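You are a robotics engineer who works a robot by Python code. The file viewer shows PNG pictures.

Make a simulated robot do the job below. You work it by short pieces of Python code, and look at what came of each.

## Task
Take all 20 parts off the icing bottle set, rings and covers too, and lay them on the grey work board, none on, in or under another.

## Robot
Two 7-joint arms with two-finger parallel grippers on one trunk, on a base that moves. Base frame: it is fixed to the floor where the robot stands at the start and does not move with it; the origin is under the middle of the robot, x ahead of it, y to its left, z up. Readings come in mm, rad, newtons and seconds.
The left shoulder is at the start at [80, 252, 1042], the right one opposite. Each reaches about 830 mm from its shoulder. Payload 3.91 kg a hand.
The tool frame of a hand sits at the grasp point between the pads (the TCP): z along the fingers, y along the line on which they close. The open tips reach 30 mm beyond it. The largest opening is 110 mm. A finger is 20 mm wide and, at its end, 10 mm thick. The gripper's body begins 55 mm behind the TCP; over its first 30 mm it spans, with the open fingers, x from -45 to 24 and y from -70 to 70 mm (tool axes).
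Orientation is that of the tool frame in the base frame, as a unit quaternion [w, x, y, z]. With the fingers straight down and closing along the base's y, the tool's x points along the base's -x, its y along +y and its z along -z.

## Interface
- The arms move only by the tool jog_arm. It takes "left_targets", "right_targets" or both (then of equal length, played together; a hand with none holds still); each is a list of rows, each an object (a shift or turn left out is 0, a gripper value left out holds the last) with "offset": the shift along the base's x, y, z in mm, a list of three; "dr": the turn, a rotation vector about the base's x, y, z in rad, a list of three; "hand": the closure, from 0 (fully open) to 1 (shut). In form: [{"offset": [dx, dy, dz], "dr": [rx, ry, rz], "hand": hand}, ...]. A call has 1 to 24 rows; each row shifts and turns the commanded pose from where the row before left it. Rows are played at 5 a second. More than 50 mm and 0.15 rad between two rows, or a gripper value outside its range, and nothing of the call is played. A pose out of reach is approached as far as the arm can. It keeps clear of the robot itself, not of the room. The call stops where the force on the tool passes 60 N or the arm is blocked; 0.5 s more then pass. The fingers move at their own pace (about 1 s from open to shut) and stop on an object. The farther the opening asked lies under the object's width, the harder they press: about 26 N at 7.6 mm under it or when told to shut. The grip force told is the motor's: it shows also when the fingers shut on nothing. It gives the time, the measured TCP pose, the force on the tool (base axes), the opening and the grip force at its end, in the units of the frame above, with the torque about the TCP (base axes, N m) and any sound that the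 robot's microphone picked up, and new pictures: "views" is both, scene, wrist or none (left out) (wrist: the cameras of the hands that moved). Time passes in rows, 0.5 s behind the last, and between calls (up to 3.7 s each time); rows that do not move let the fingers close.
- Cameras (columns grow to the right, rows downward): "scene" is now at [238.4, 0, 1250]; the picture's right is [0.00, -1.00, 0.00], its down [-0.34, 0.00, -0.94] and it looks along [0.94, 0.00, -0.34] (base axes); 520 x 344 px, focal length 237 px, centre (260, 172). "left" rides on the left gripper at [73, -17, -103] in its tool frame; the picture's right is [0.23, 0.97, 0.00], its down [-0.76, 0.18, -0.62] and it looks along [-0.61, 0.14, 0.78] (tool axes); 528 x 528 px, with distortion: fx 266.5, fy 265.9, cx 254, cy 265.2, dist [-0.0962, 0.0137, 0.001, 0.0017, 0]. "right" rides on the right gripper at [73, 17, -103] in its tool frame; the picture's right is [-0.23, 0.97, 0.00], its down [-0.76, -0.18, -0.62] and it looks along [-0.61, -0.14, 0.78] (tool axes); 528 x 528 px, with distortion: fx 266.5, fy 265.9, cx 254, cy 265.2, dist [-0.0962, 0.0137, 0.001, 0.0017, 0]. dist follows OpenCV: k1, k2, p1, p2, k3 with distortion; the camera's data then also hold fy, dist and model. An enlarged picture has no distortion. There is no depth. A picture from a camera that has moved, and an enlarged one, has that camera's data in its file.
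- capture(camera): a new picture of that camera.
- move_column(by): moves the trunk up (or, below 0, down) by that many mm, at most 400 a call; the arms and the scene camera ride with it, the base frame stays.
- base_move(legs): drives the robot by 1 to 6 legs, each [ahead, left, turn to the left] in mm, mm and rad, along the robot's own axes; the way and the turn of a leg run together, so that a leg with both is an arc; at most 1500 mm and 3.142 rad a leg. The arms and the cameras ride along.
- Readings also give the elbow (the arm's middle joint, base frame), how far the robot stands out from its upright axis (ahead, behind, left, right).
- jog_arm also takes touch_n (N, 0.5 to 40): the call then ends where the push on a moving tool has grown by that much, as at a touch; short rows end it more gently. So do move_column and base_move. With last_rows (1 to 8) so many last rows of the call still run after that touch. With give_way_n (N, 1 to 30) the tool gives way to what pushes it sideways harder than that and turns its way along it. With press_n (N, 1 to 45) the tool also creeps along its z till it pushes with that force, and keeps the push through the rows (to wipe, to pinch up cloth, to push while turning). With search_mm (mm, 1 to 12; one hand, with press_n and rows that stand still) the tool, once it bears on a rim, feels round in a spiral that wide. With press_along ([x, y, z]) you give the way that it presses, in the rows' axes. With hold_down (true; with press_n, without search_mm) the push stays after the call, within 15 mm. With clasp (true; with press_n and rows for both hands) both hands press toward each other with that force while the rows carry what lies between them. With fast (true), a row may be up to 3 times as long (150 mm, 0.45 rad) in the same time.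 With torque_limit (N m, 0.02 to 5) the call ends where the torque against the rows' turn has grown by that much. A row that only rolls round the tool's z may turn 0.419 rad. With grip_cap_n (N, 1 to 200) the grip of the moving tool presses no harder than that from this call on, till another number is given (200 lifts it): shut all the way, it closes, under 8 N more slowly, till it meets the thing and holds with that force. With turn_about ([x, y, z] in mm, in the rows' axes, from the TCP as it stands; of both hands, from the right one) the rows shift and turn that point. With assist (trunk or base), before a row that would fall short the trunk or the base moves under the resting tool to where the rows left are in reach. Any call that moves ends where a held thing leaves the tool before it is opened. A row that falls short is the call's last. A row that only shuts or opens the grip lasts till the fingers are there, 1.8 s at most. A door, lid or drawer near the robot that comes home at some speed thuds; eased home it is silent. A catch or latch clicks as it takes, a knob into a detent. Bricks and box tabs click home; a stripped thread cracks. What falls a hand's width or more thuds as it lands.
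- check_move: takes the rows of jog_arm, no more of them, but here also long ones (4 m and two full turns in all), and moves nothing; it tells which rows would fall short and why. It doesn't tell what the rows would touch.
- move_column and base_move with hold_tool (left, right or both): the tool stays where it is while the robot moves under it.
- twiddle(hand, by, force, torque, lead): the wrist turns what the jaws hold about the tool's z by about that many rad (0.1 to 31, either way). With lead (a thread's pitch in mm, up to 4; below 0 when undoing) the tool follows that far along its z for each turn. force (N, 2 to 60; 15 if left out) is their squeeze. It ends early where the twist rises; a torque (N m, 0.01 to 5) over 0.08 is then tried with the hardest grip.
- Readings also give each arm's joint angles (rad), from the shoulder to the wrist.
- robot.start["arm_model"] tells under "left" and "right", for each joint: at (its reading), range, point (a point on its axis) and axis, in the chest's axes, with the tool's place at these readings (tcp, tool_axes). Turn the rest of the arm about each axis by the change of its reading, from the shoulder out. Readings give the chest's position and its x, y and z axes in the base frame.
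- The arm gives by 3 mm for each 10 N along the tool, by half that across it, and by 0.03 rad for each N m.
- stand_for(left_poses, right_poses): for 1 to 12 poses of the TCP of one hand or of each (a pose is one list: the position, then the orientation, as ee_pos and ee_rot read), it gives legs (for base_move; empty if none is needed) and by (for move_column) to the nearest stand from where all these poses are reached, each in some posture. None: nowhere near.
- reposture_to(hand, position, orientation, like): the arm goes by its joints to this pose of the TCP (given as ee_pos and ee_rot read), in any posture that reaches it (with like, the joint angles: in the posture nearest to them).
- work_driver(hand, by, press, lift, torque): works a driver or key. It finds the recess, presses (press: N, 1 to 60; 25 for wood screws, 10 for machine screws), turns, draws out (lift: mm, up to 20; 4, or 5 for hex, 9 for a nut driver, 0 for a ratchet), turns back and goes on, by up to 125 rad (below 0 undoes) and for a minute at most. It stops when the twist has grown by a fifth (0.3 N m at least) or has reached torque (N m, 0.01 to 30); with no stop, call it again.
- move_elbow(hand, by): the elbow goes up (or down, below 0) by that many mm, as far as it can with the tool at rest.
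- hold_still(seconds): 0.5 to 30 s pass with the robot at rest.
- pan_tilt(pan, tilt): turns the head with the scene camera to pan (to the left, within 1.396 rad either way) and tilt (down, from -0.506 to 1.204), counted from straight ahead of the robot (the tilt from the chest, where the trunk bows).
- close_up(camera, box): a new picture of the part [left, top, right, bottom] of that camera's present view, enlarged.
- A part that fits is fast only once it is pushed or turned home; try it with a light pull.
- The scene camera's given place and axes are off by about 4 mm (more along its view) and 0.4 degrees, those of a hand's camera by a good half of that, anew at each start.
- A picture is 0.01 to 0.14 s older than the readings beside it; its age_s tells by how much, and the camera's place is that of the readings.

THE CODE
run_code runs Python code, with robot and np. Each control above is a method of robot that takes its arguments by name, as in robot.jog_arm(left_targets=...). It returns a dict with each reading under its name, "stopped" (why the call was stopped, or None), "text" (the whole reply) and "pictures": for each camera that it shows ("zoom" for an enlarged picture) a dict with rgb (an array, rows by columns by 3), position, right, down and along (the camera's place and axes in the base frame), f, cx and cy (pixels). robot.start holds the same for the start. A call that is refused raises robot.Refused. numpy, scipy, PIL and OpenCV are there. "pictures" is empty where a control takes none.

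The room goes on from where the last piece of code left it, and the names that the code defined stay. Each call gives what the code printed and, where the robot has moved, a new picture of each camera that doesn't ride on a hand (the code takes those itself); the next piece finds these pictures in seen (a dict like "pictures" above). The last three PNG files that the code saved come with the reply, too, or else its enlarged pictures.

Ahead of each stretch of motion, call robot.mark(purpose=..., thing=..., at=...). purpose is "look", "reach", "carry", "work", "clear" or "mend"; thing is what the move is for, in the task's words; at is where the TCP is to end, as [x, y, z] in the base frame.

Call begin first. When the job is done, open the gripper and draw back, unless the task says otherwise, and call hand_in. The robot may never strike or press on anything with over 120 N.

Request:
begin()

```text
The code runs in /workdir/runs/start0.
t: 0.0
left_ee_pos: [365.2, 20.4, 1192.1]
left_ee_rot: [0.0, -0.001, 1.0, 0.0]
left_ft_force: [0.3, -0.3, 0.7]
left_ft_torque: [-0.01, 0.03, -0.01]
left_width: 110.3
left_gripper_force: 0.0
left_joint angles: [2.74, 0.202, -1.19, 1.548, -0.942, 2.011, -1.536]
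left_elbow: [351.3, 292.2, 1237.1]
right_ee_pos: [322.2, -287.5, 1183.5]
right_ee_rot: [0.0, 0.0, 1.0, 0.0]
right_ft_force: [-0.2, 0.0, 0.0]
right_ft_torque: [-0.03, 0.01, 0.01]
right_width: 109.8
right_gripper_force: 0.1
right_joint angles: [0.627, 2.344, 0.674, 1.941, 2.567, -1.766, 0.745]
right_elbow: [94.6, -476.3, 1287.5]
trunk travel left (down, up): [-304.0, 210.0]
robot x, y, heading: [-1.4, -3.1, -0.002]
stands out: [435.0, 315.0, 362.0, 558.0]
chest position: [63.1, 0.0, 1054.1]
chest axes: [[0.8348, 0.0, -0.5506], [0.0, 1.0, 0.0], [0.5506, 0.0, 0.8348]]
head pan, tilt: [0.0, 0.351]
at 0 s; pictures: scene
```

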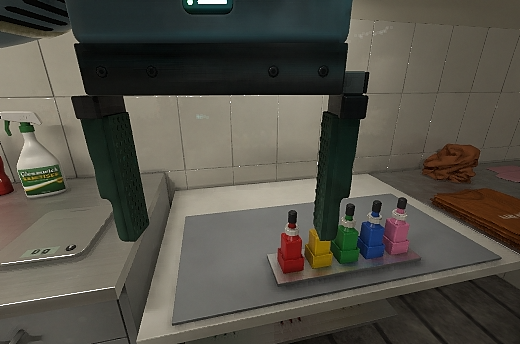

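```python
from PIL import Image
import json
print(robot.start.keys())
print(robot.start['text'])
print(robot.start['arm_model'])
def save(p,name,scale=1):
    im=Image.fromarray(p['rgb'].astype(np.uint8))
    if scale!=1: im=im.resize((int(im.width*scale),int(im.height*scale)),Image.LANCZOS)
    im.save(name)
def info(p):
    print({k:(np.round(v,4).tolist() if not isinstance(v,(str,dict,type(None))) else v) for k,v in p.items() if k!='rgb'}, p['rgb'].shape)
L0=robot.capture(camera='left'); R0=robot.capture(camera='right')
print(L0['text'])
l0=L0['pictures']['left']; r0=R0['pictures']['right']
info(l0); info(r0)
save(l0,'l.png',1.7); save(r0,'r.png',1.7)
Z=robot.close_up(camera='scene',box=[260,185,430,298]); z0=Z['pictures']['zoom']; info(z0); save(z0,'z.png')
```

```text
dict_keys(['stopped', 'text', 't', 'left_ee_pos', 'left_ee_rot', 'left_ft_force', 'left_ft_torque', 'left_width', 'left_gripper_force', 'left_joint angles', 'left_elbow', 'right_ee_pos', 'right_ee_rot', 'right_ft_force', 'right_ft_torque', 'right_width', 'right_gripper_force', 'right_joint angles', 'right_elbow', 'trunk travel left (down, up)', 'robot x, y, heading', 'stands out', 'chest position', 'chest axes', 'head pan, tilt', 'pictures', 'arm_model'])
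t: 0.0
left_ee_pos: [365.2, 20.4, 1192.1]
left_ee_rot: [0.0, -0.001, 1.0, 0.0]
left_ft_force: [0.3, -0.3, 0.7]
left_ft_torque: [-0.01, 0.03, -0.01]
left_width: 110.3
left_gripper_force: 0.0
left_joint angles: [2.74, 0.202, -1.19, 1.548, -0.942, 2.011, -1.536]
left_elbow: [351.3, 292.2, 1237.1]
right_ee_pos: [322.2, -287.5, 1183.5]
right_ee_rot: [0.0, 0.0, 1.0, 0.0]
right_ft_force: [-0.2, 0.0, 0.0]
right_ft_torque: [-0.03, 0.01, 0.01]
right_width: 109.8
right_gripper_force: 0.1
right_joint angles: [0.627, 2.344, 0.674, 1.941, 2.567, -1.766, 0.745]
right_elbow: [94.6, -476.3, 1287.5]
trunk travel left (down, up): [-304.0, 210.0]
robot x, y, heading: [-1.4, -3.1, -0.002]
stands out: [435.0, 315.0, 362.0, 558.0]
chest position: [63.1, 0.0, 1054.1]
chest axes: [[0.8348, 0.0, -0.5506], [0.0, 1.0, 0.0], [0.5506, 0.0, 0.8348]]
head pan, tilt: [0.0, 0.351]
{'left': {'at': [2.73982, 0.20263, -1.18962, 1.54758, -0.94283, 2.00992, -1.53554], 'range': [[-1.15192, 2.96706], [-0.40143, 2.56563], [-2.56563, 2.56563], [0.03491, 2.51327], [-2.86234, 2.86234], [-2.00713, 2.00713], [-3.00197, 3.00197]], 'point': [[20.0, 182.0, 0.0], [20.0, 252.0, 0.0], [58.2, 272.1, 90.0], [139.4, 291.7, 309.6], [125.5, 209.5, 369.6], [71.1, 20.5, 440.3], [101.4, 20.5, 394.4]], 'axis': [[0.0, -1.0, 0.0], [-0.9204, 0.0, 0.3911], [-0.3831, -0.2012, -0.9015], [0.8836, -0.3644, -0.2941], [0.2604, 0.9043, -0.3382], [0.8341, -0.0343, 0.5506], [-0.5509, 0.0006, 0.8346]], 'slides': [False, False, False, False, False, False, False], 'tcp': [175.8, 20.4, 281.7], 'tool_axes': [[-0.8346, -0.001, -0.5509], [-0.0005, 1.0, -0.0011], [0.5509, -0.0006, -0.8346]]}, 'right': {'at': [0.62622, 2.34468, 0.673, 1.94098, 2.56825, -1.76575, 0.74438], 'range': [[-1.15192, 2.96706], [-0.40143, 2.56563], [-2.56563, 2.56563], [0.03491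, 2.51327], [-2.86234, 2.86234], [-2.00713, 2.00713], [-3.00197, 3.00197]], 'point': [[20.0, -182.0, 0.0], [20.0, -252.0, 0.0], [-20.9, -323.4, 56.5], [-105.1, -476.9, 213.1], [-63.9, -426.9, 292.8], [39.6, -287.9, 409.5], [69.9, -288.0, 363.6]], 'axis': [[0.0, -1.0, 0.0], [-0.8103, 0.0, -0.586], [-0.4096, -0.7152, 0.5663], [-0.8328, 0.5465, 0.0878], [0.4953, 0.6649, 0.5591], [0.5656, -0.7353, 0.3735], [0.551, -0.0001, -0.8345]], 'slides': [False, False, False, False, False, False, False], 'tcp': [144.3, -288.0, 251.0], 'tool_axes': [[-0.8345, -0.0003, -0.551], [-0.0002, 1.0, -0.0002], [0.551, -0.0001, -0.8345]]}}
taken
{'position': [291.6, 3.8, 1295.4], 'right': [-0.2269, 0.9739, -0.0002], 'down': [0.7616, 0.1776, 0.6233], 'along': [0.607, 0.1413, -0.782], 'f': 266.5, 'cx': 254.0, 'cy': 265.2, 'fy': 265.9, 'dist': [-0.0962, 0.0137, 0.001, 0.0017, 0.0], 'model': 'radial', 'age_s': 0.049} (528, 528, 3)
{'position': [248.4, -271.0, 1286.1], 'right': [0.2274, 0.9738, 0.0022], 'down': [0.7612, -0.1791, 0.6234], 'along': [0.6075, -0.14, -0.7819], 'f': 266.5, 'cx': 254.0, 'cy': 265.2, 'fy': 265.9, 'dist': [-0.0962, 0.0137, 0.001, 0.0017, 0.0], 'model': 'radial', 'age_s': 0.046} (528, 528, 3)
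{'position': [238.4, 0.0, 1250.0], 'right': [0.0, -1.0, 0.0], 'down': [-0.3429, 0.0, -0.9394], 'along': [0.9394, 0.0, -0.3429], 'f': 721.5, 'cx': 1.2, 'cy': -39.6, 'age_s': 0.032} (344, 520, 3)
at 0 s; pictures: l.png, r.png, z.png
```

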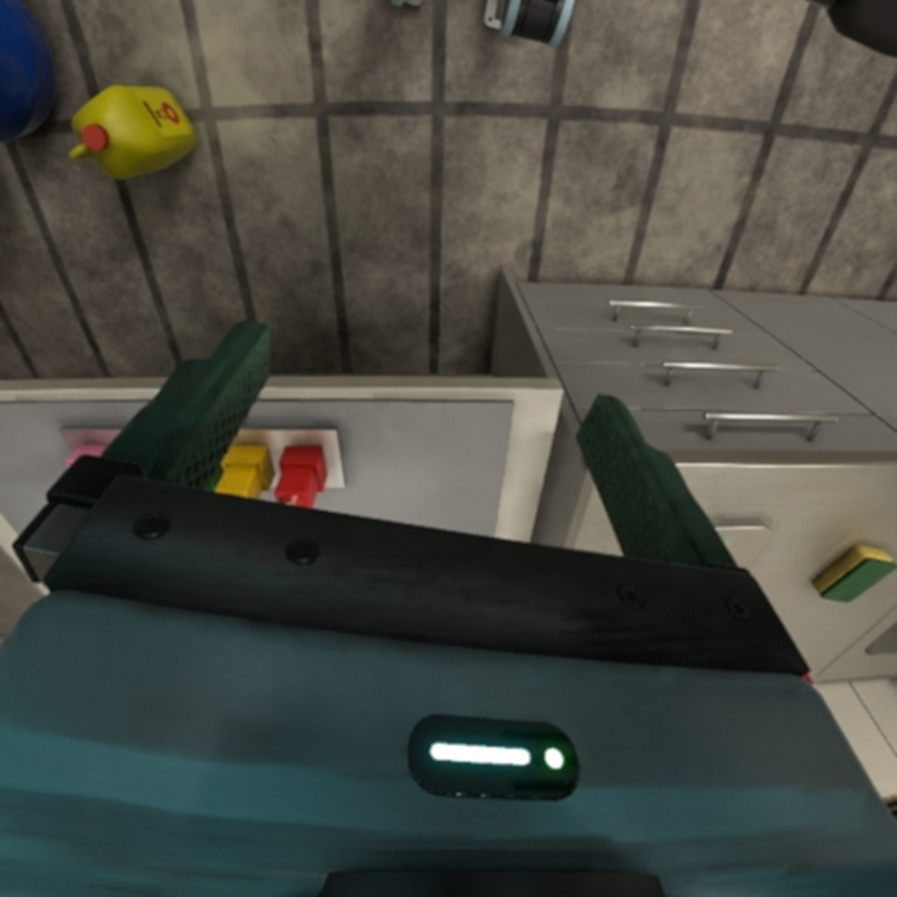

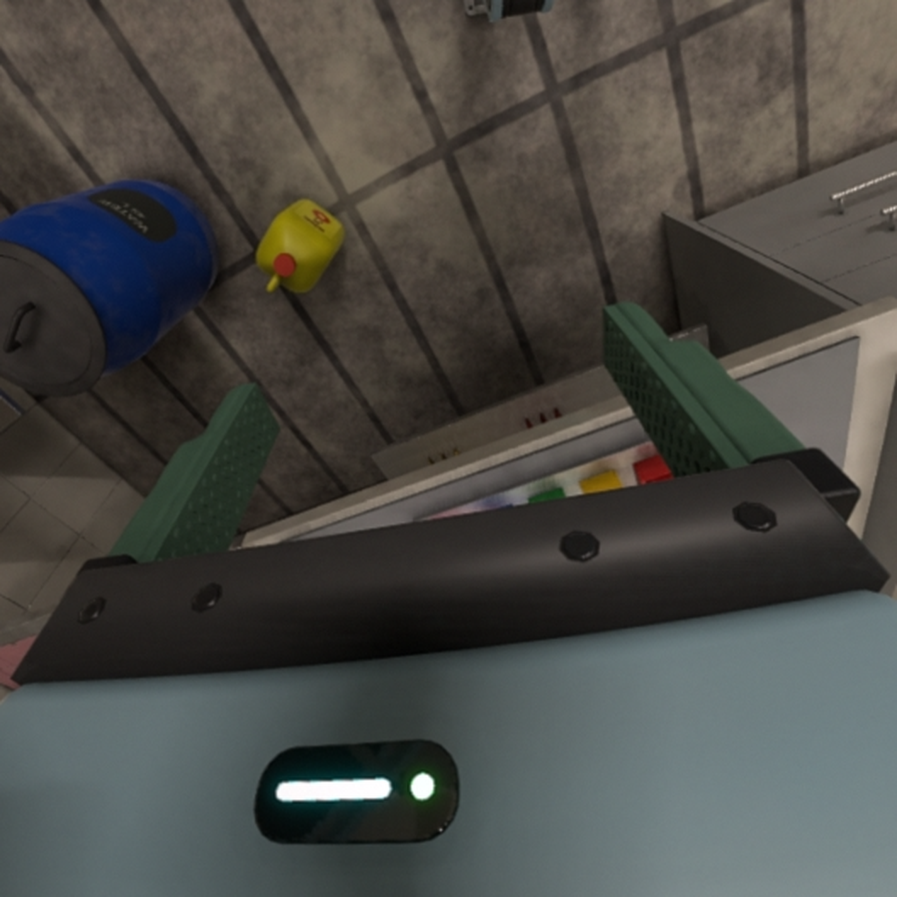

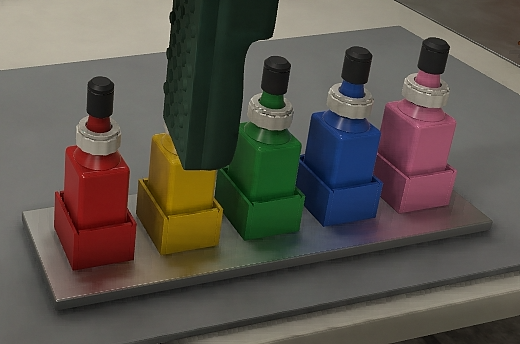

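```python
def zoom(cam,box,name,scale=2):
    Z=robot.close_up(camera=cam,box=[float(b) for b in box]); z=Z['pictures']['zoom']; save(z,name,scale); return z
za=zoom('scene',[250,205,337,263+0],'a.png')
zb=zoom('scene',[335,192,422,250],'b.png')
zc=zoom('scene',[250,235,337,293],'c.png')
for z in (za,zb,zc): info(z)
```

```text
{'position': [238.4, 0.0, 1250.0], 'right': [0.0, -1.0, 0.0], 'down': [-0.3429, 0.0, -0.9394], 'along': [0.9394, 0.0, -0.3429], 'f': 1405.6, 'cx': 61.3, 'cy': -195.7, 'age_s': 0.032} (344, 520, 3)
{'position': [238.4, 0.0, 1250.0], 'right': [0.0, -1.0, 0.0], 'down': [-0.3429, 0.0, -0.9394], 'along': [0.9394, 0.0, -0.3429], 'f': 1405.6, 'cx': -442.8, 'cy': -118.6, 'age_s': 0.032} (344, 520, 3)
{'position': [238.4, 0.0, 1250.0], 'right': [0.0, -1.0, 0.0], 'down': [-0.3429, 0.0, -0.9394], 'along': [0.9394, 0.0, -0.3429], 'f': 1405.6, 'cx': 61.3, 'cy': -373.7, 'age_s': 0.032} (344, 520, 3)
at 0 s; pictures: a.png, b.png, c.png
```

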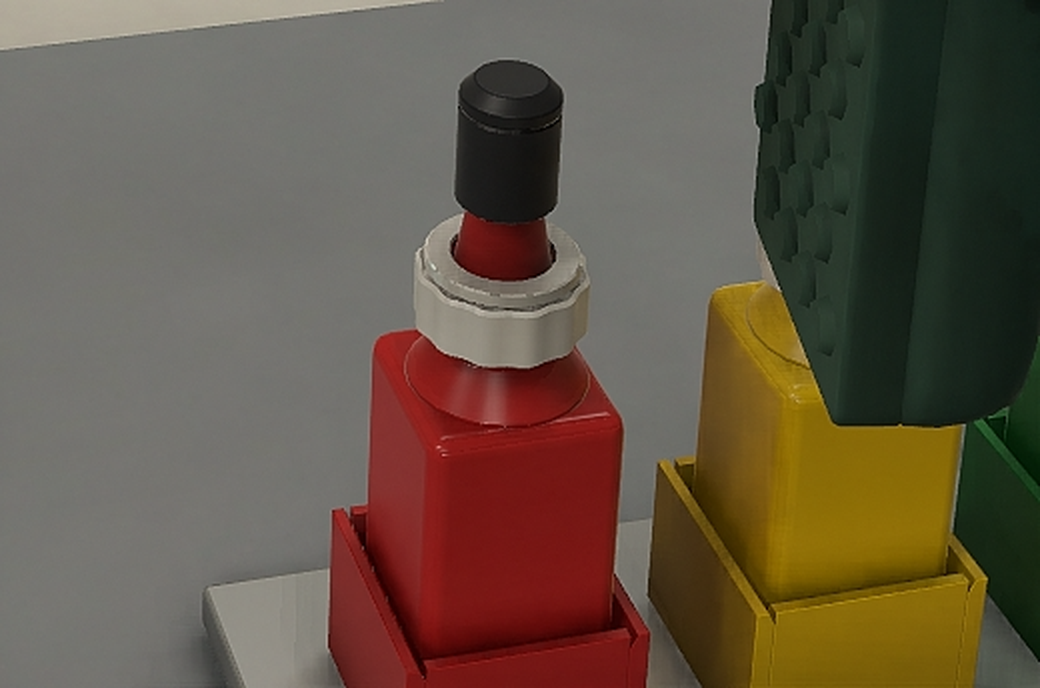

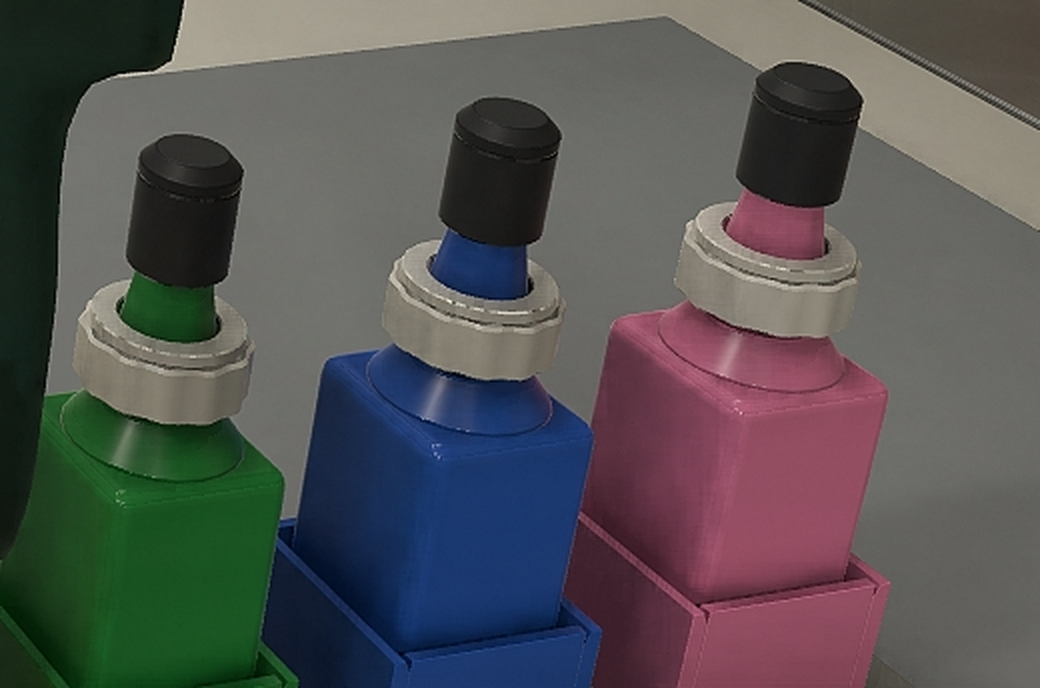

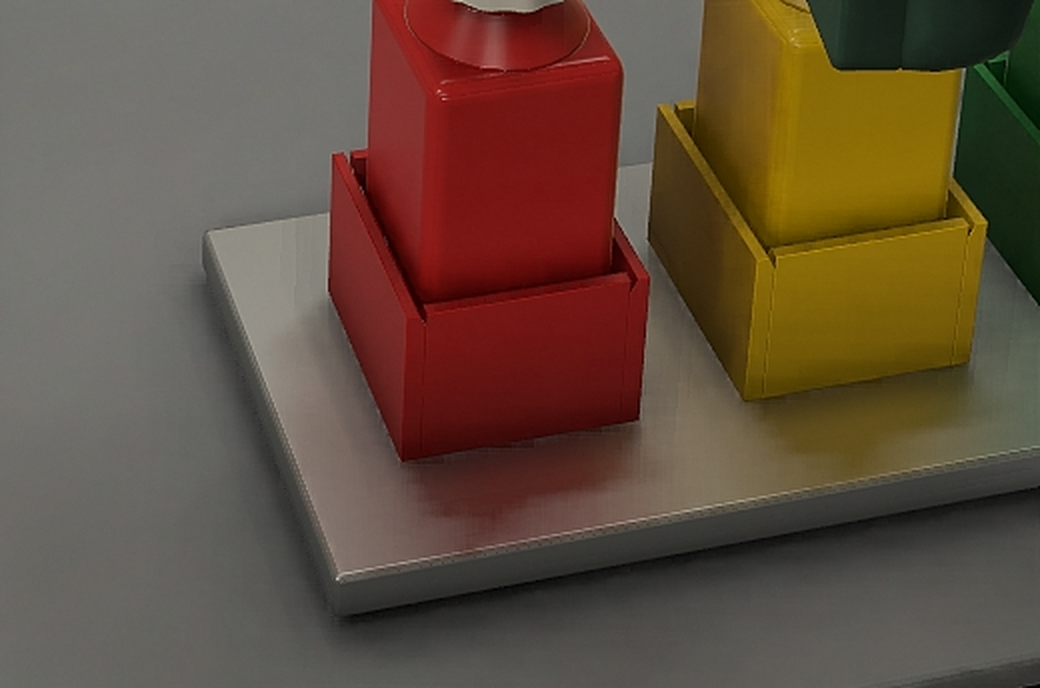

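```python
import cv2
def ray(p,u,v):
    if p.get('dist') is not None and 'dist' in p:
        K=np.array([[p['f'],0,p['cx']],[0,p.get('fy',p['f']),p['cy']],[0,0,1]])
        x,y=cv2.undistortPoints(np.array([[[u,v]]],float),K,np.array(p['dist'],float))[0,0]
    else:
        x=(u-p['cx'])/p['f']; y=(v-p['cy'])/p['f']
    d=x*np.array(p['right'])+y*np.array(p['down'])+np.array(p['along'])
    return np.array(p['position'],float), d/np.linalg.norm(d)
def proj(p,X):
    X=np.atleast_2d(np.array(X,float))-np.array(p['position'])
    c=np.stack([X@np.array(p['right']),X@np.array(p['down']),X@np.array(p['along'])],1)
    x=c[:,0]/c[:,2]; y=c[:,1]/c[:,2]
    if 'dist' in p and p['dist'] is not None:
        k1,k2,p1,p2,k3=p['dist']; r2=x*x+y*y; s=1+k1*r2+k2*r2*r2+k3*r2**3
        x,y=x*s+2*p1*x*y+p2*(r2+2*x*x), y*s+p1*(r2+2*y*y)+2*p2*x*y
    return np.stack([p['f']*x+p['cx'],p.get('fy',p['f'])*y+p['cy']],1)
def tri(*obs):
    A=np.zeros((3,3));b=np.zeros(3);rs=[]
    for p,u,v in obs:
        o,d=ray(p,u,v); M=np.eye(3)-np.outer(d,d); A+=M; b+=M@o; rs.append((o,M))
    X=np.linalg.solve(A,b)
    return X,[float(np.linalg.norm(M@(X-o))) for o,M in rs]
def onz(p,u,v,z):
    o,d=ray(p,u,v); return o+d*(z-o[2])/d[2]
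lz1=zoom('left',[140,225,228,313],'a.png',1.7)
lz2=zoom('left',[260,200,348,288],'b.png',1.7)
rz1=zoom('right',[440,160,528,248],'c.png',1.7)
s0=robot.start['pictures']['scene']
for z in (lz1,lz2,rz1): info(z)
```

```text
{'position': [291.6, 3.8, 1295.4], 'right': [-0.2269, 0.9739, -0.0002], 'down': [0.7616, 0.1776, 0.6233], 'along': [0.607, 0.1413, -0.782], 'f': 1551.3, 'cx': 679.1, 'cy': 241.4, 'age_s': 0.049} (528, 528, 3)
{'position': [291.6, 3.8, 1295.4], 'right': [-0.2269, 0.9739, -0.0002], 'down': [0.7616, 0.1776, 0.6233], 'along': [0.607, 0.1413, -0.782], 'f': 1570.4, 'cx': -35.3, 'cy': 391.9, 'age_s': 0.049} (528, 528, 3)
{'position': [248.4, -271.0, 1286.1], 'right': [0.2274, 0.9738, 0.0022], 'down': [0.7612, -0.1791, 0.6234], 'along': [0.6075, -0.14, -0.7819], 'f': 1241.0, 'cx': -906.1, 'cy': 583.8, 'age_s': 0.046} (528, 528, 3)
at 0 s; pictures: a.png, b.png, c.png
```

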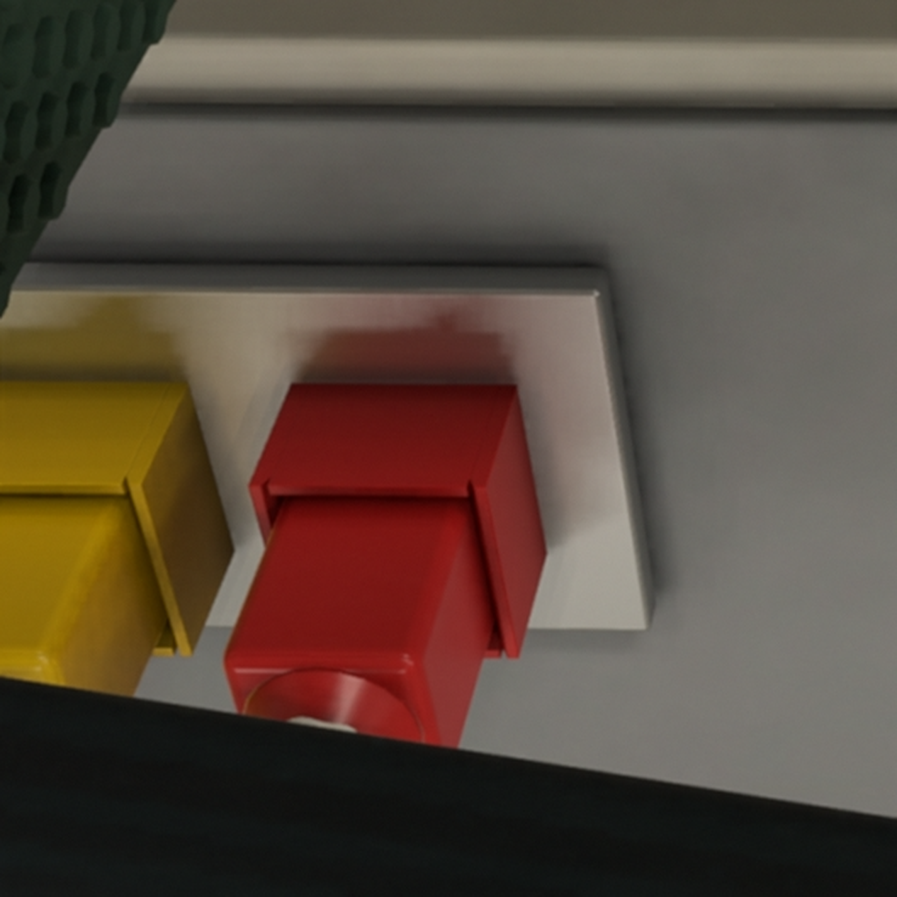

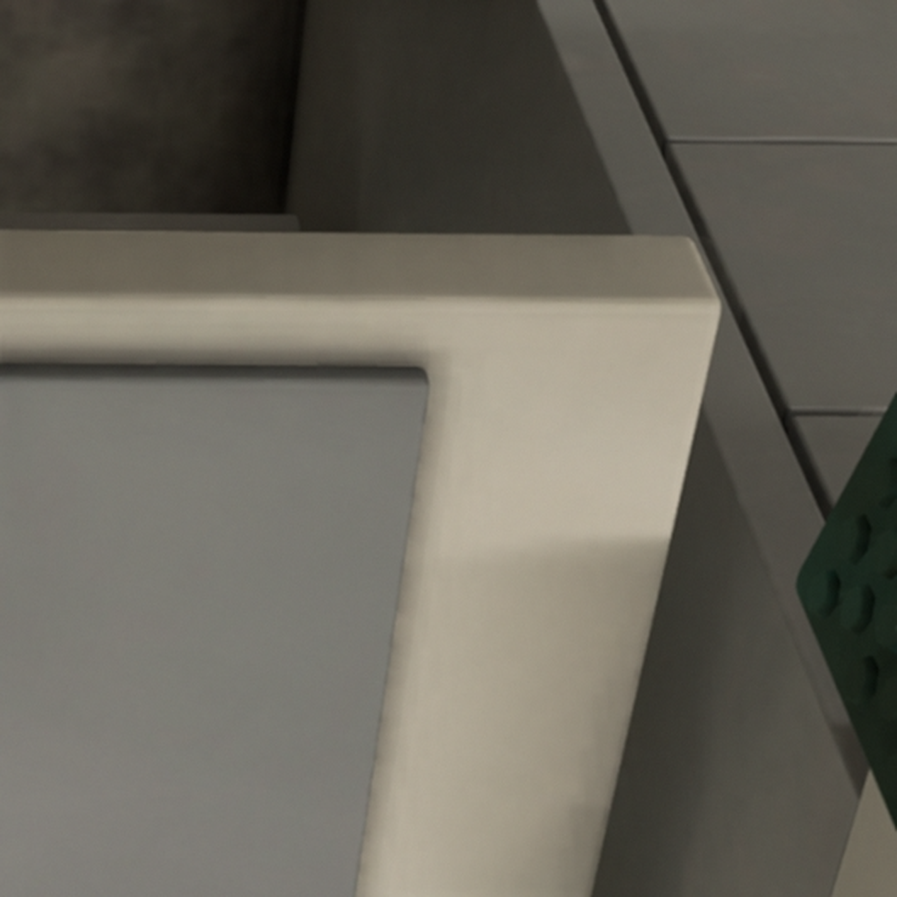

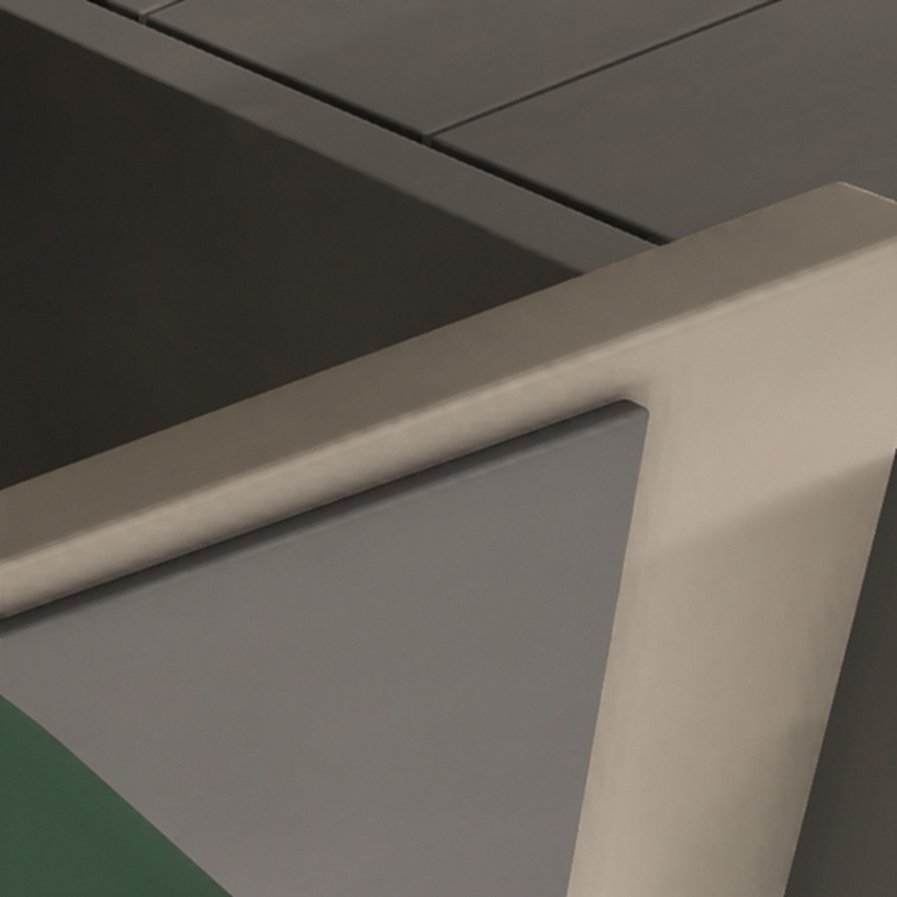

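```python
sz1=zoom('scene',[130,280,227,344],'a.png',2)
sz2=zoom('scene',[160,165,420,337],'b.png',2)
sz3=zoom('scene',[370,185,520,284],'c.png',2)
for z in (sz1,sz2,sz3): info(z)
```

```text
{'position': [238.4, 0.0, 1250.0], 'right': [0.0, -1.0, 0.0], 'down': [-0.3429, 0.0, -0.9394], 'along': [0.9394, 0.0, -0.3429], 'f': 1270.5, 'cx': 696.9, 'cy': -578.1, 'age_s': 0.032} (344, 520, 3)
{'position': [238.4, 0.0, 1250.0], 'right': [0.0, -1.0, 0.0], 'down': [-0.3429, 0.0, -0.9394], 'along': [0.9394, 0.0, -0.3429], 'f': 474.0, 'cx': 200.0, 'cy': 14.0, 'age_s': 0.032} (344, 520, 3)
{'position': [238.4, 0.0, 1250.0], 'right': [0.0, -1.0, 0.0], 'down': [-0.3429, 0.0, -0.9394], 'along': [0.9394, 0.0, -0.3429], 'f': 821.6, 'cx': -381.3, 'cy': -44.7, 'age_s': 0.032} (344, 520, 3)
at 0 s; pictures: a.png, b.png, c.png
```

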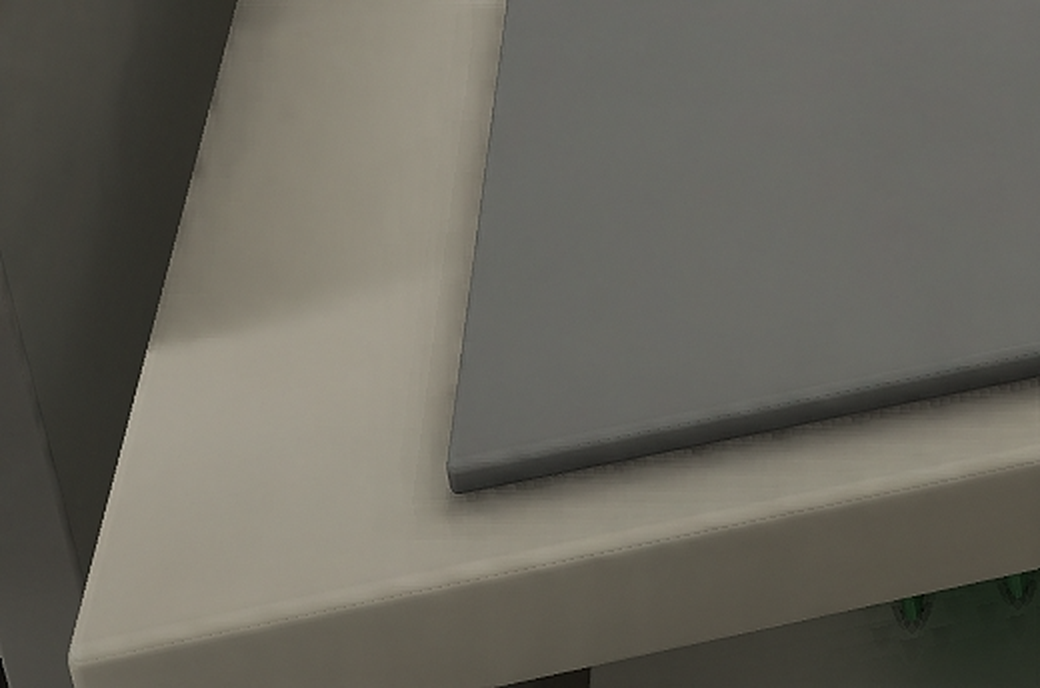

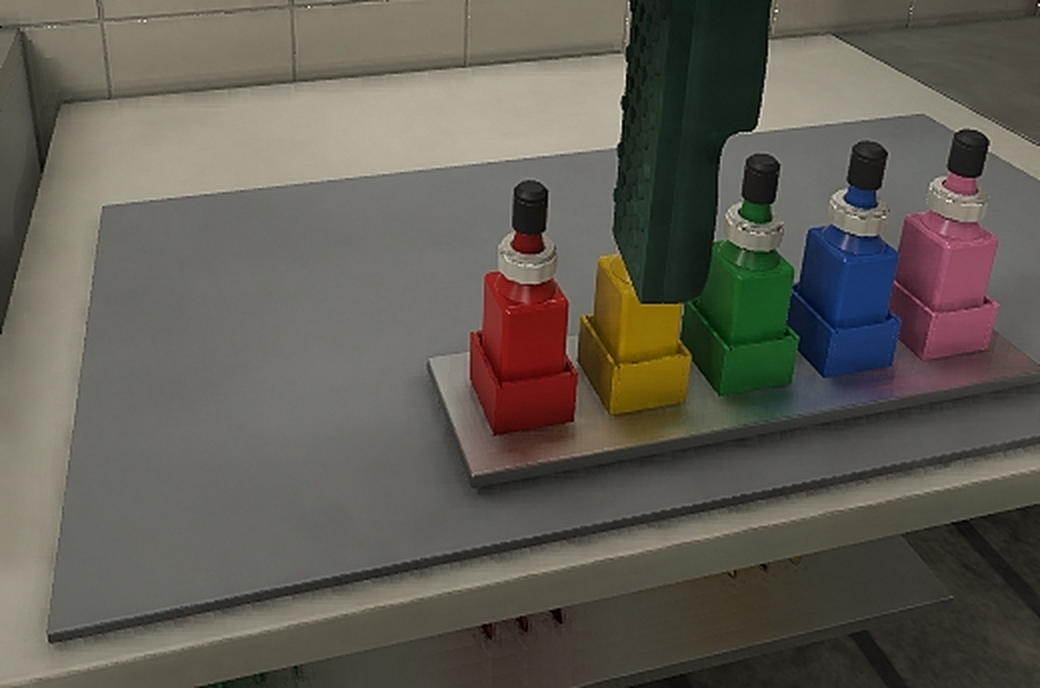

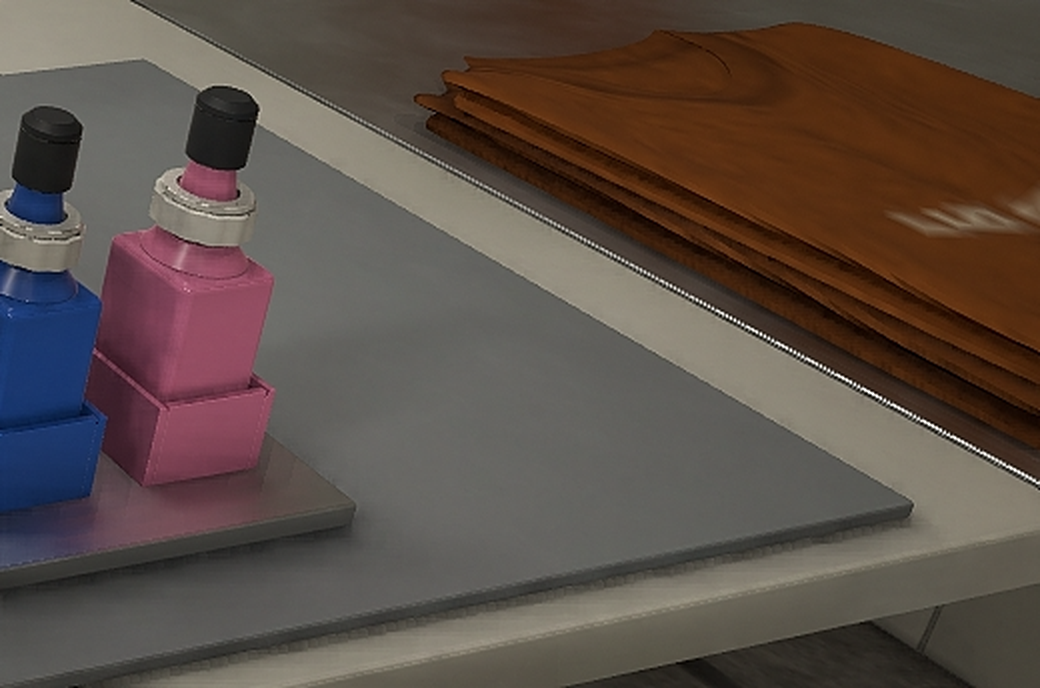

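```python
np.set_printoptions(precision=1,suppress=True,linewidth=160)
def S(p,u,v,s): return (p,(u+0.5)/s-0.5,(v+0.5)/s-0.5)
a=S(lz2,429,378,1.7); b=S(rz1,649,411,1.7); c=S(sz1,447,464,2)
print(tri(a,b,c)); print(tri(a,b)); print(tri(b,c)); print(tri(a,c))
print('plate corner',tri(S(lz1,598,293,1.7),S(zc,340,579,2)))
print('socket corner',tri(S(lz1,517,385,1.7),S(zc,402,461,2)))
X,_=tri(a,b,c); zb0=X[2]
for n,o in dict(NL=c,FL=S(sz2,103,206,2),FR=S(sz3,145,60,2),NR=S(sz3,913,504,2)).items(): print(n,onz(*o,zb0))
for n,o in dict(NL=S(zc,340,579,2),FL=S(zc,204,232,2),NR=S(sz3,355,506,2)).items(): print('plate',n,onz(*o,zb0+10))
```

```text
(array([550.4, 163.7, 838.6]), [1.726209484659837, 3.341016762859581, 2.680379224043163])
(array([552.1, 167.1, 833.5]), [1.9779282557722282, 1.9779282557724065])
(array([547.5, 160.6, 841.8]), [2.735932948049327, 2.7359329480491534])
(array([546.5, 160.8, 847.4]), [1.3675387689208844, 1.3675387689208698])
plate corner (array([629.6, -37.2, 854.6]), [1.6361928113607123, 1.636192811360721])
socket corner (array([657.1, -51.1, 855.3]), [1.319023750418145, 1.3190237504181603])
NL [553.3 162.9 838.6]
FL [932.5 248.9 838.6]
FR [1111.5 -530.6  838.6]
NR [ 730.6 -615.1  838.6]
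plate NL [635.6 -39.4 848.6]
plate FL [729.7 -17.2 848.6]
plate NR [ 717.6 -399.6  848.6]
at 0 s; pictures: none, as the robot has not moved
```

```python
sz4=zoom('scene',[200,265,400,344],'a.png',2)
rz2=zoom('right',[200,150,440,390],'b.png',1.7)
lz3=zoom('left',[180,0,380,200],'c.png',1.7)
print('wheel',onz(*S(l0,530,42,1.7),50), onz(*S(l0,530,42,1.7),0))
print('can',tri(S(l0,95,137,1.7),S(r0,286,265,1.7)))
print('cabinet corner',onz(*S(l0,502,267,1.7),0),onz(*S(r0,665,214,1.7),0))
print('barrel',onz(*S(r0,215,260,1.7),0))
```

```text
wheel [112.3 175.9  50. ] [105.1 182.8   0. ]
can (array([ 451.2, -643.5,  282.1]), [2.601409835257624, 2.601409835257637])
cabinet corner [608.9 277.8   0. ] [601.  284.2   0. ]
barrel [ 438.8 -938.1    0. ]
at 0 s; pictures: a.png, b.png, c.png
```

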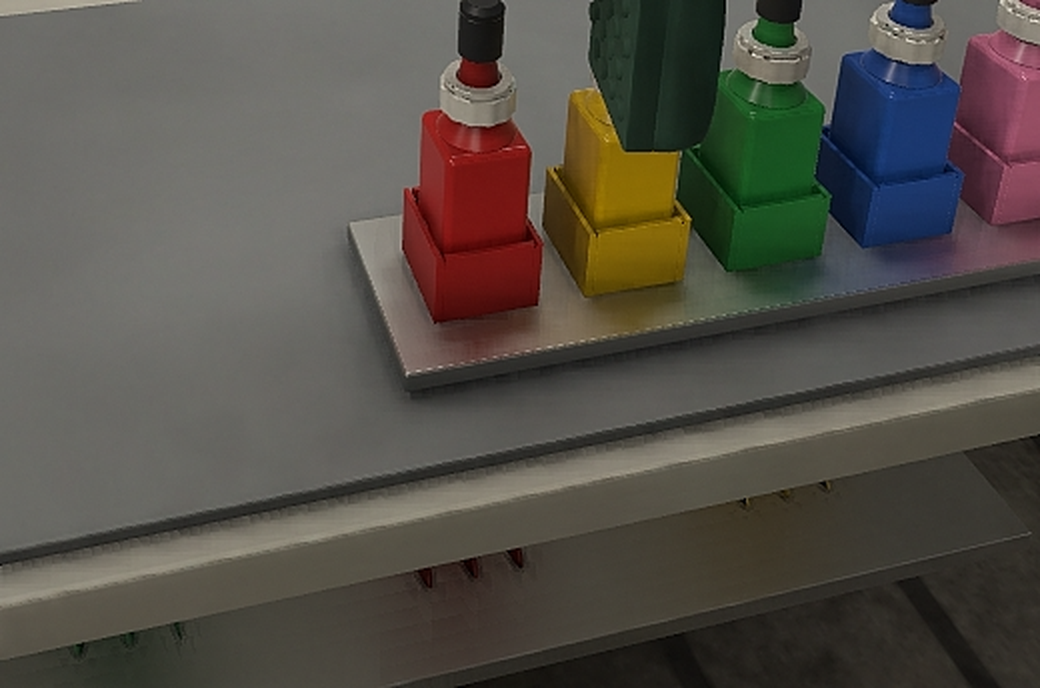

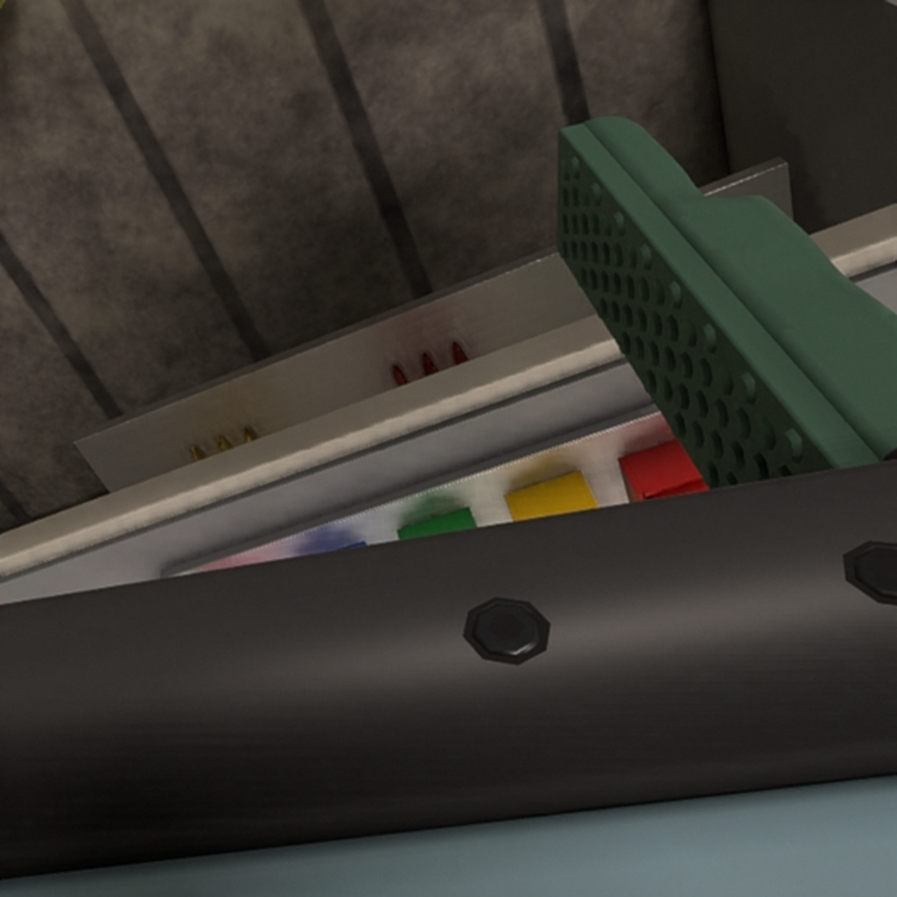

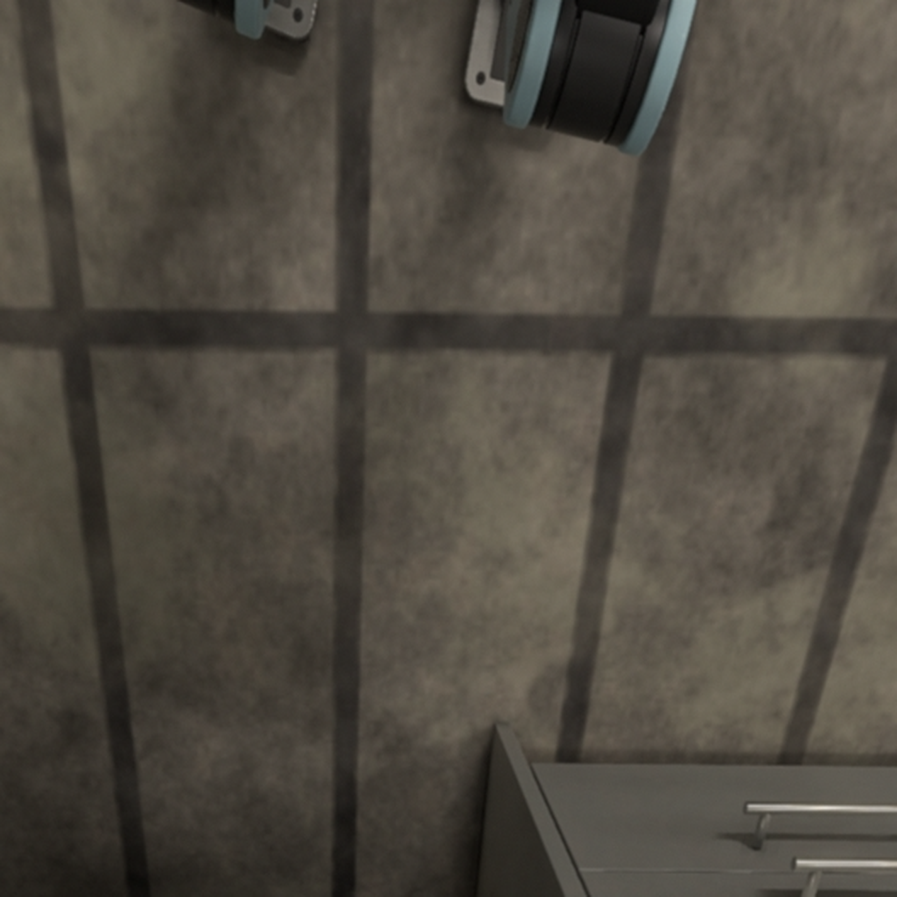

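```python
print('shelf corner',tri(S(rz2,77,442,1.7),S(sz4,1028,535,2)))
rz3=zoom('right',[240,0,350,110],'a.png',1.7)
lz4=zoom('left',[30,30,130,130],'b.png',1.7)
rz4=zoom('right',[125,100,225,200],'c.png',1.7)
for u,v in [(695,0),(640,155),(505,125),(481,78),(297,15),(250,38),(180,0)]:
    print((u,v),onz(*S(lz3,u,v,1.7),60),onz(*S(lz3,u,v,1.7),150))
```

```text
shelf corner (array([1021.7, -624.4,  272. ]), [5.349675500304836, 5.349675500305019])
(695, 0) [ 13.4 238.8  60. ] [ 33.6 221.7 150. ]
(640, 155) [108.5 232.1  60. ] [121.8 215.5 150. ]
(505, 125) [117.6 111.1  60. ] [130.3 103.2 150. ]
(481, 78) [95.4 82.1 60. ] [109.7  76.4 150. ]
(297, 15) [ 95.4 -76.8  60. ] [109.7 -70.9 150. ]
(250, 38) [ 117.  -112.3   60. ] [ 129.7 -103.8  150. ]
(180, 0) [ 109.  -171.8   60. ] [ 122.3 -159.   150. ]
at 0 s; pictures: a.png, b.png, c.png
```

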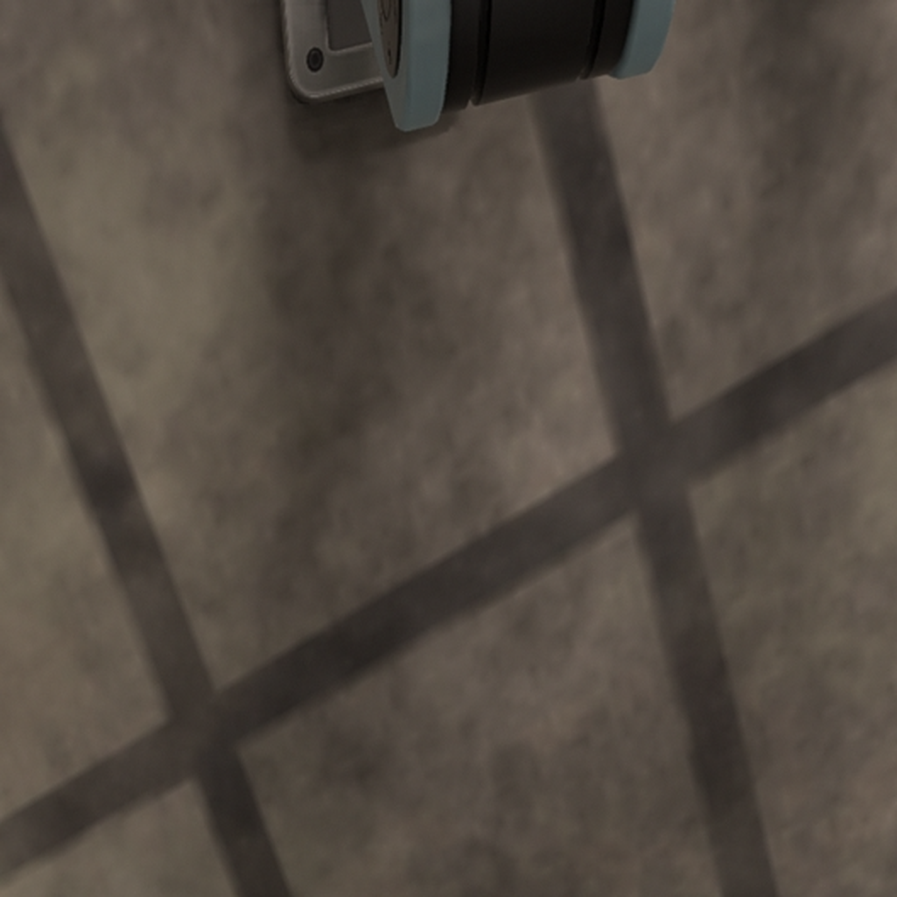

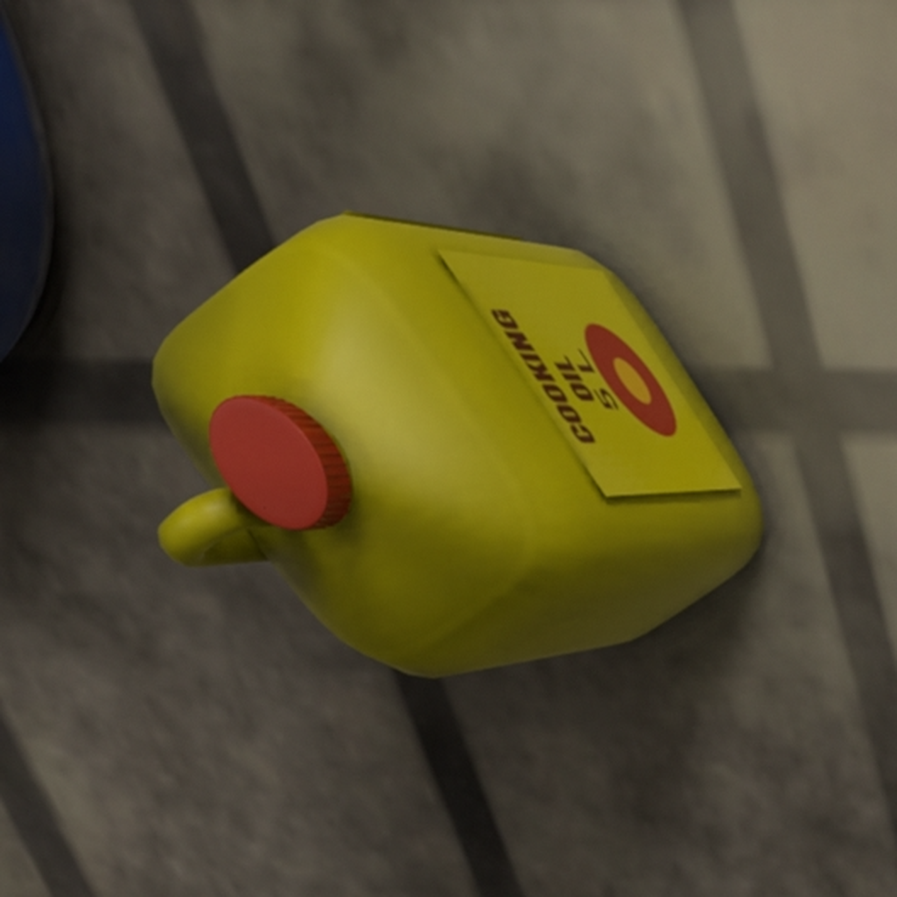

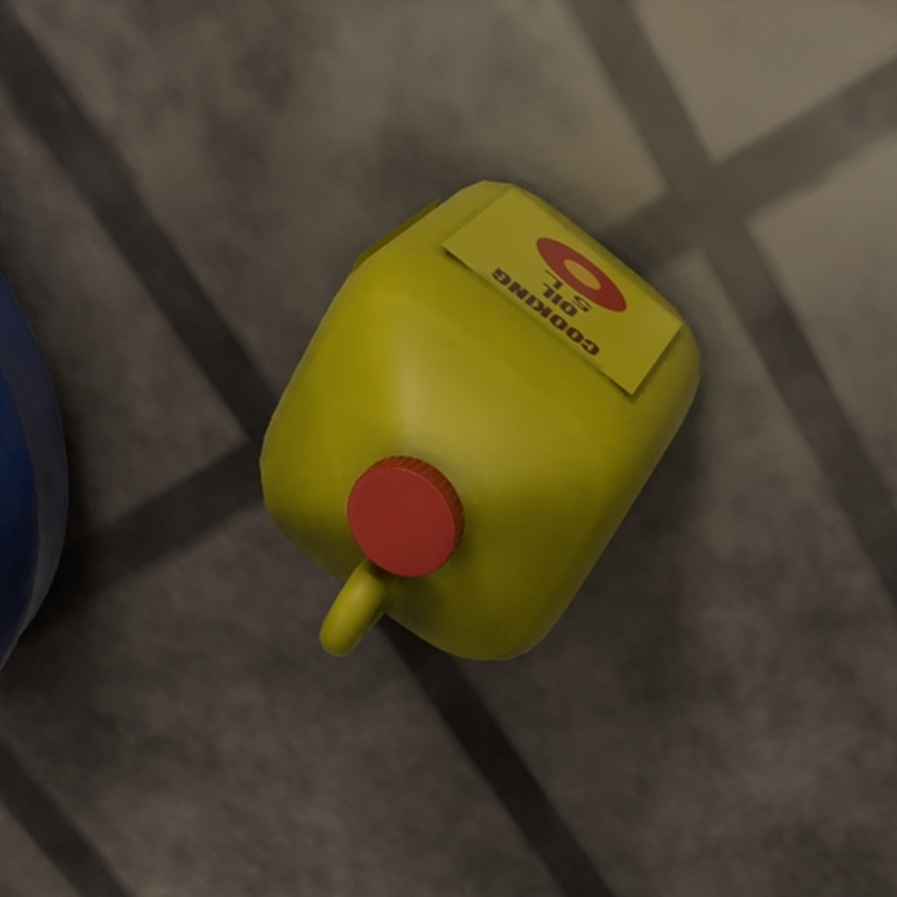

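```python
print('knee',tri(S(lz3,250,38,1.7),S(rz3,635,77,1.7)))
print('foot',onz(*S(rz3,315,59,1.7),20))
for u,v in [(760,520),(600,260),(640,640)]: print('can',onz(*S(lz4,u,v,1.7),10))
from scipy.spatial.transform import Rotation as Rot
zB=837.
NL=onz(*S(sz1,447,464,2),zB); FL=onz(*S(sz2,103,206,2),zB); FR=onz(*S(sz3,145,60,2),zB); NR=onz(*S(sz3,913,504,2),zB)
print(NL,FL,FR,NR, np.degrees(np.arctan2(*(NL-NR)[[0,1]]*[-1,1])), np.linalg.norm(NL-NR), np.linalg.norm(FL-NL))
# red socket corners at plate height
for z in (847,):
    for o in [S(zc,402,461,2),S(zc,641,417,2),S(zc,329,290,2),S(zc,747,402,2),S(zc,971,360,2),S(sz3,148,486,2),S(sz3,258,468,2)]: print(onz(*o,z))
# heights along the red axis
c1=onz(*S(zc,641,417,2),847);c2=onz(*S(zc,329,290,2),847); cr=(c1+c2)/2; print('red centre',cr)
for z in range(860,1010,10): print(z,proj(za,[cr[0],cr[1],z])[0]*2+0.5)
```

```text
knee (array([163.2, -78.2, 417.4]), [4.303602038976808, 4.303602038976776])
foot [  75.4 -144.3   20. ]
can [ 463.3 -554.5   10. ]
can [ 364.9 -625.1   10. ]
can [ 539.9 -630.7   10. ]
[554.5 163.5 837. ] [935.1 249.8 837. ] [1114.8 -532.7  837. ] [ 732.5 -617.5  837. ] 12.834355024657139 800.972137413061 390.2642172239498
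[666.  -53.6 847. ]
[ 677.5 -101.4  847. ]
[713.6 -42.8 847. ]
[ 681.6 -123.1  847. ]
[ 693.2 -170.5  847. ]
[ 730.1 -332.4  847. ]
[ 740.1 -378.3  847. ]
red centre [695.6 -72.1 847. ]
860 [483.2 655.3]
870 [485.4 614.6]
880 [487.6 573.3]
890 [489.8 531.5]
900 [492.1 489.2]
910 [494.5 446.4]
920 [496.8 403. ]
930 [499.2 359.1]
940 [501.6 314.6]
950 [504.  269.5]
960 [506.5 223.9]
970 [509.  177.6]
980 [511.5 130.8]
990 [514.1  83.3]
1000 [516.7  35.2]
at 0 s; pictures: none, as the robot has not moved
```

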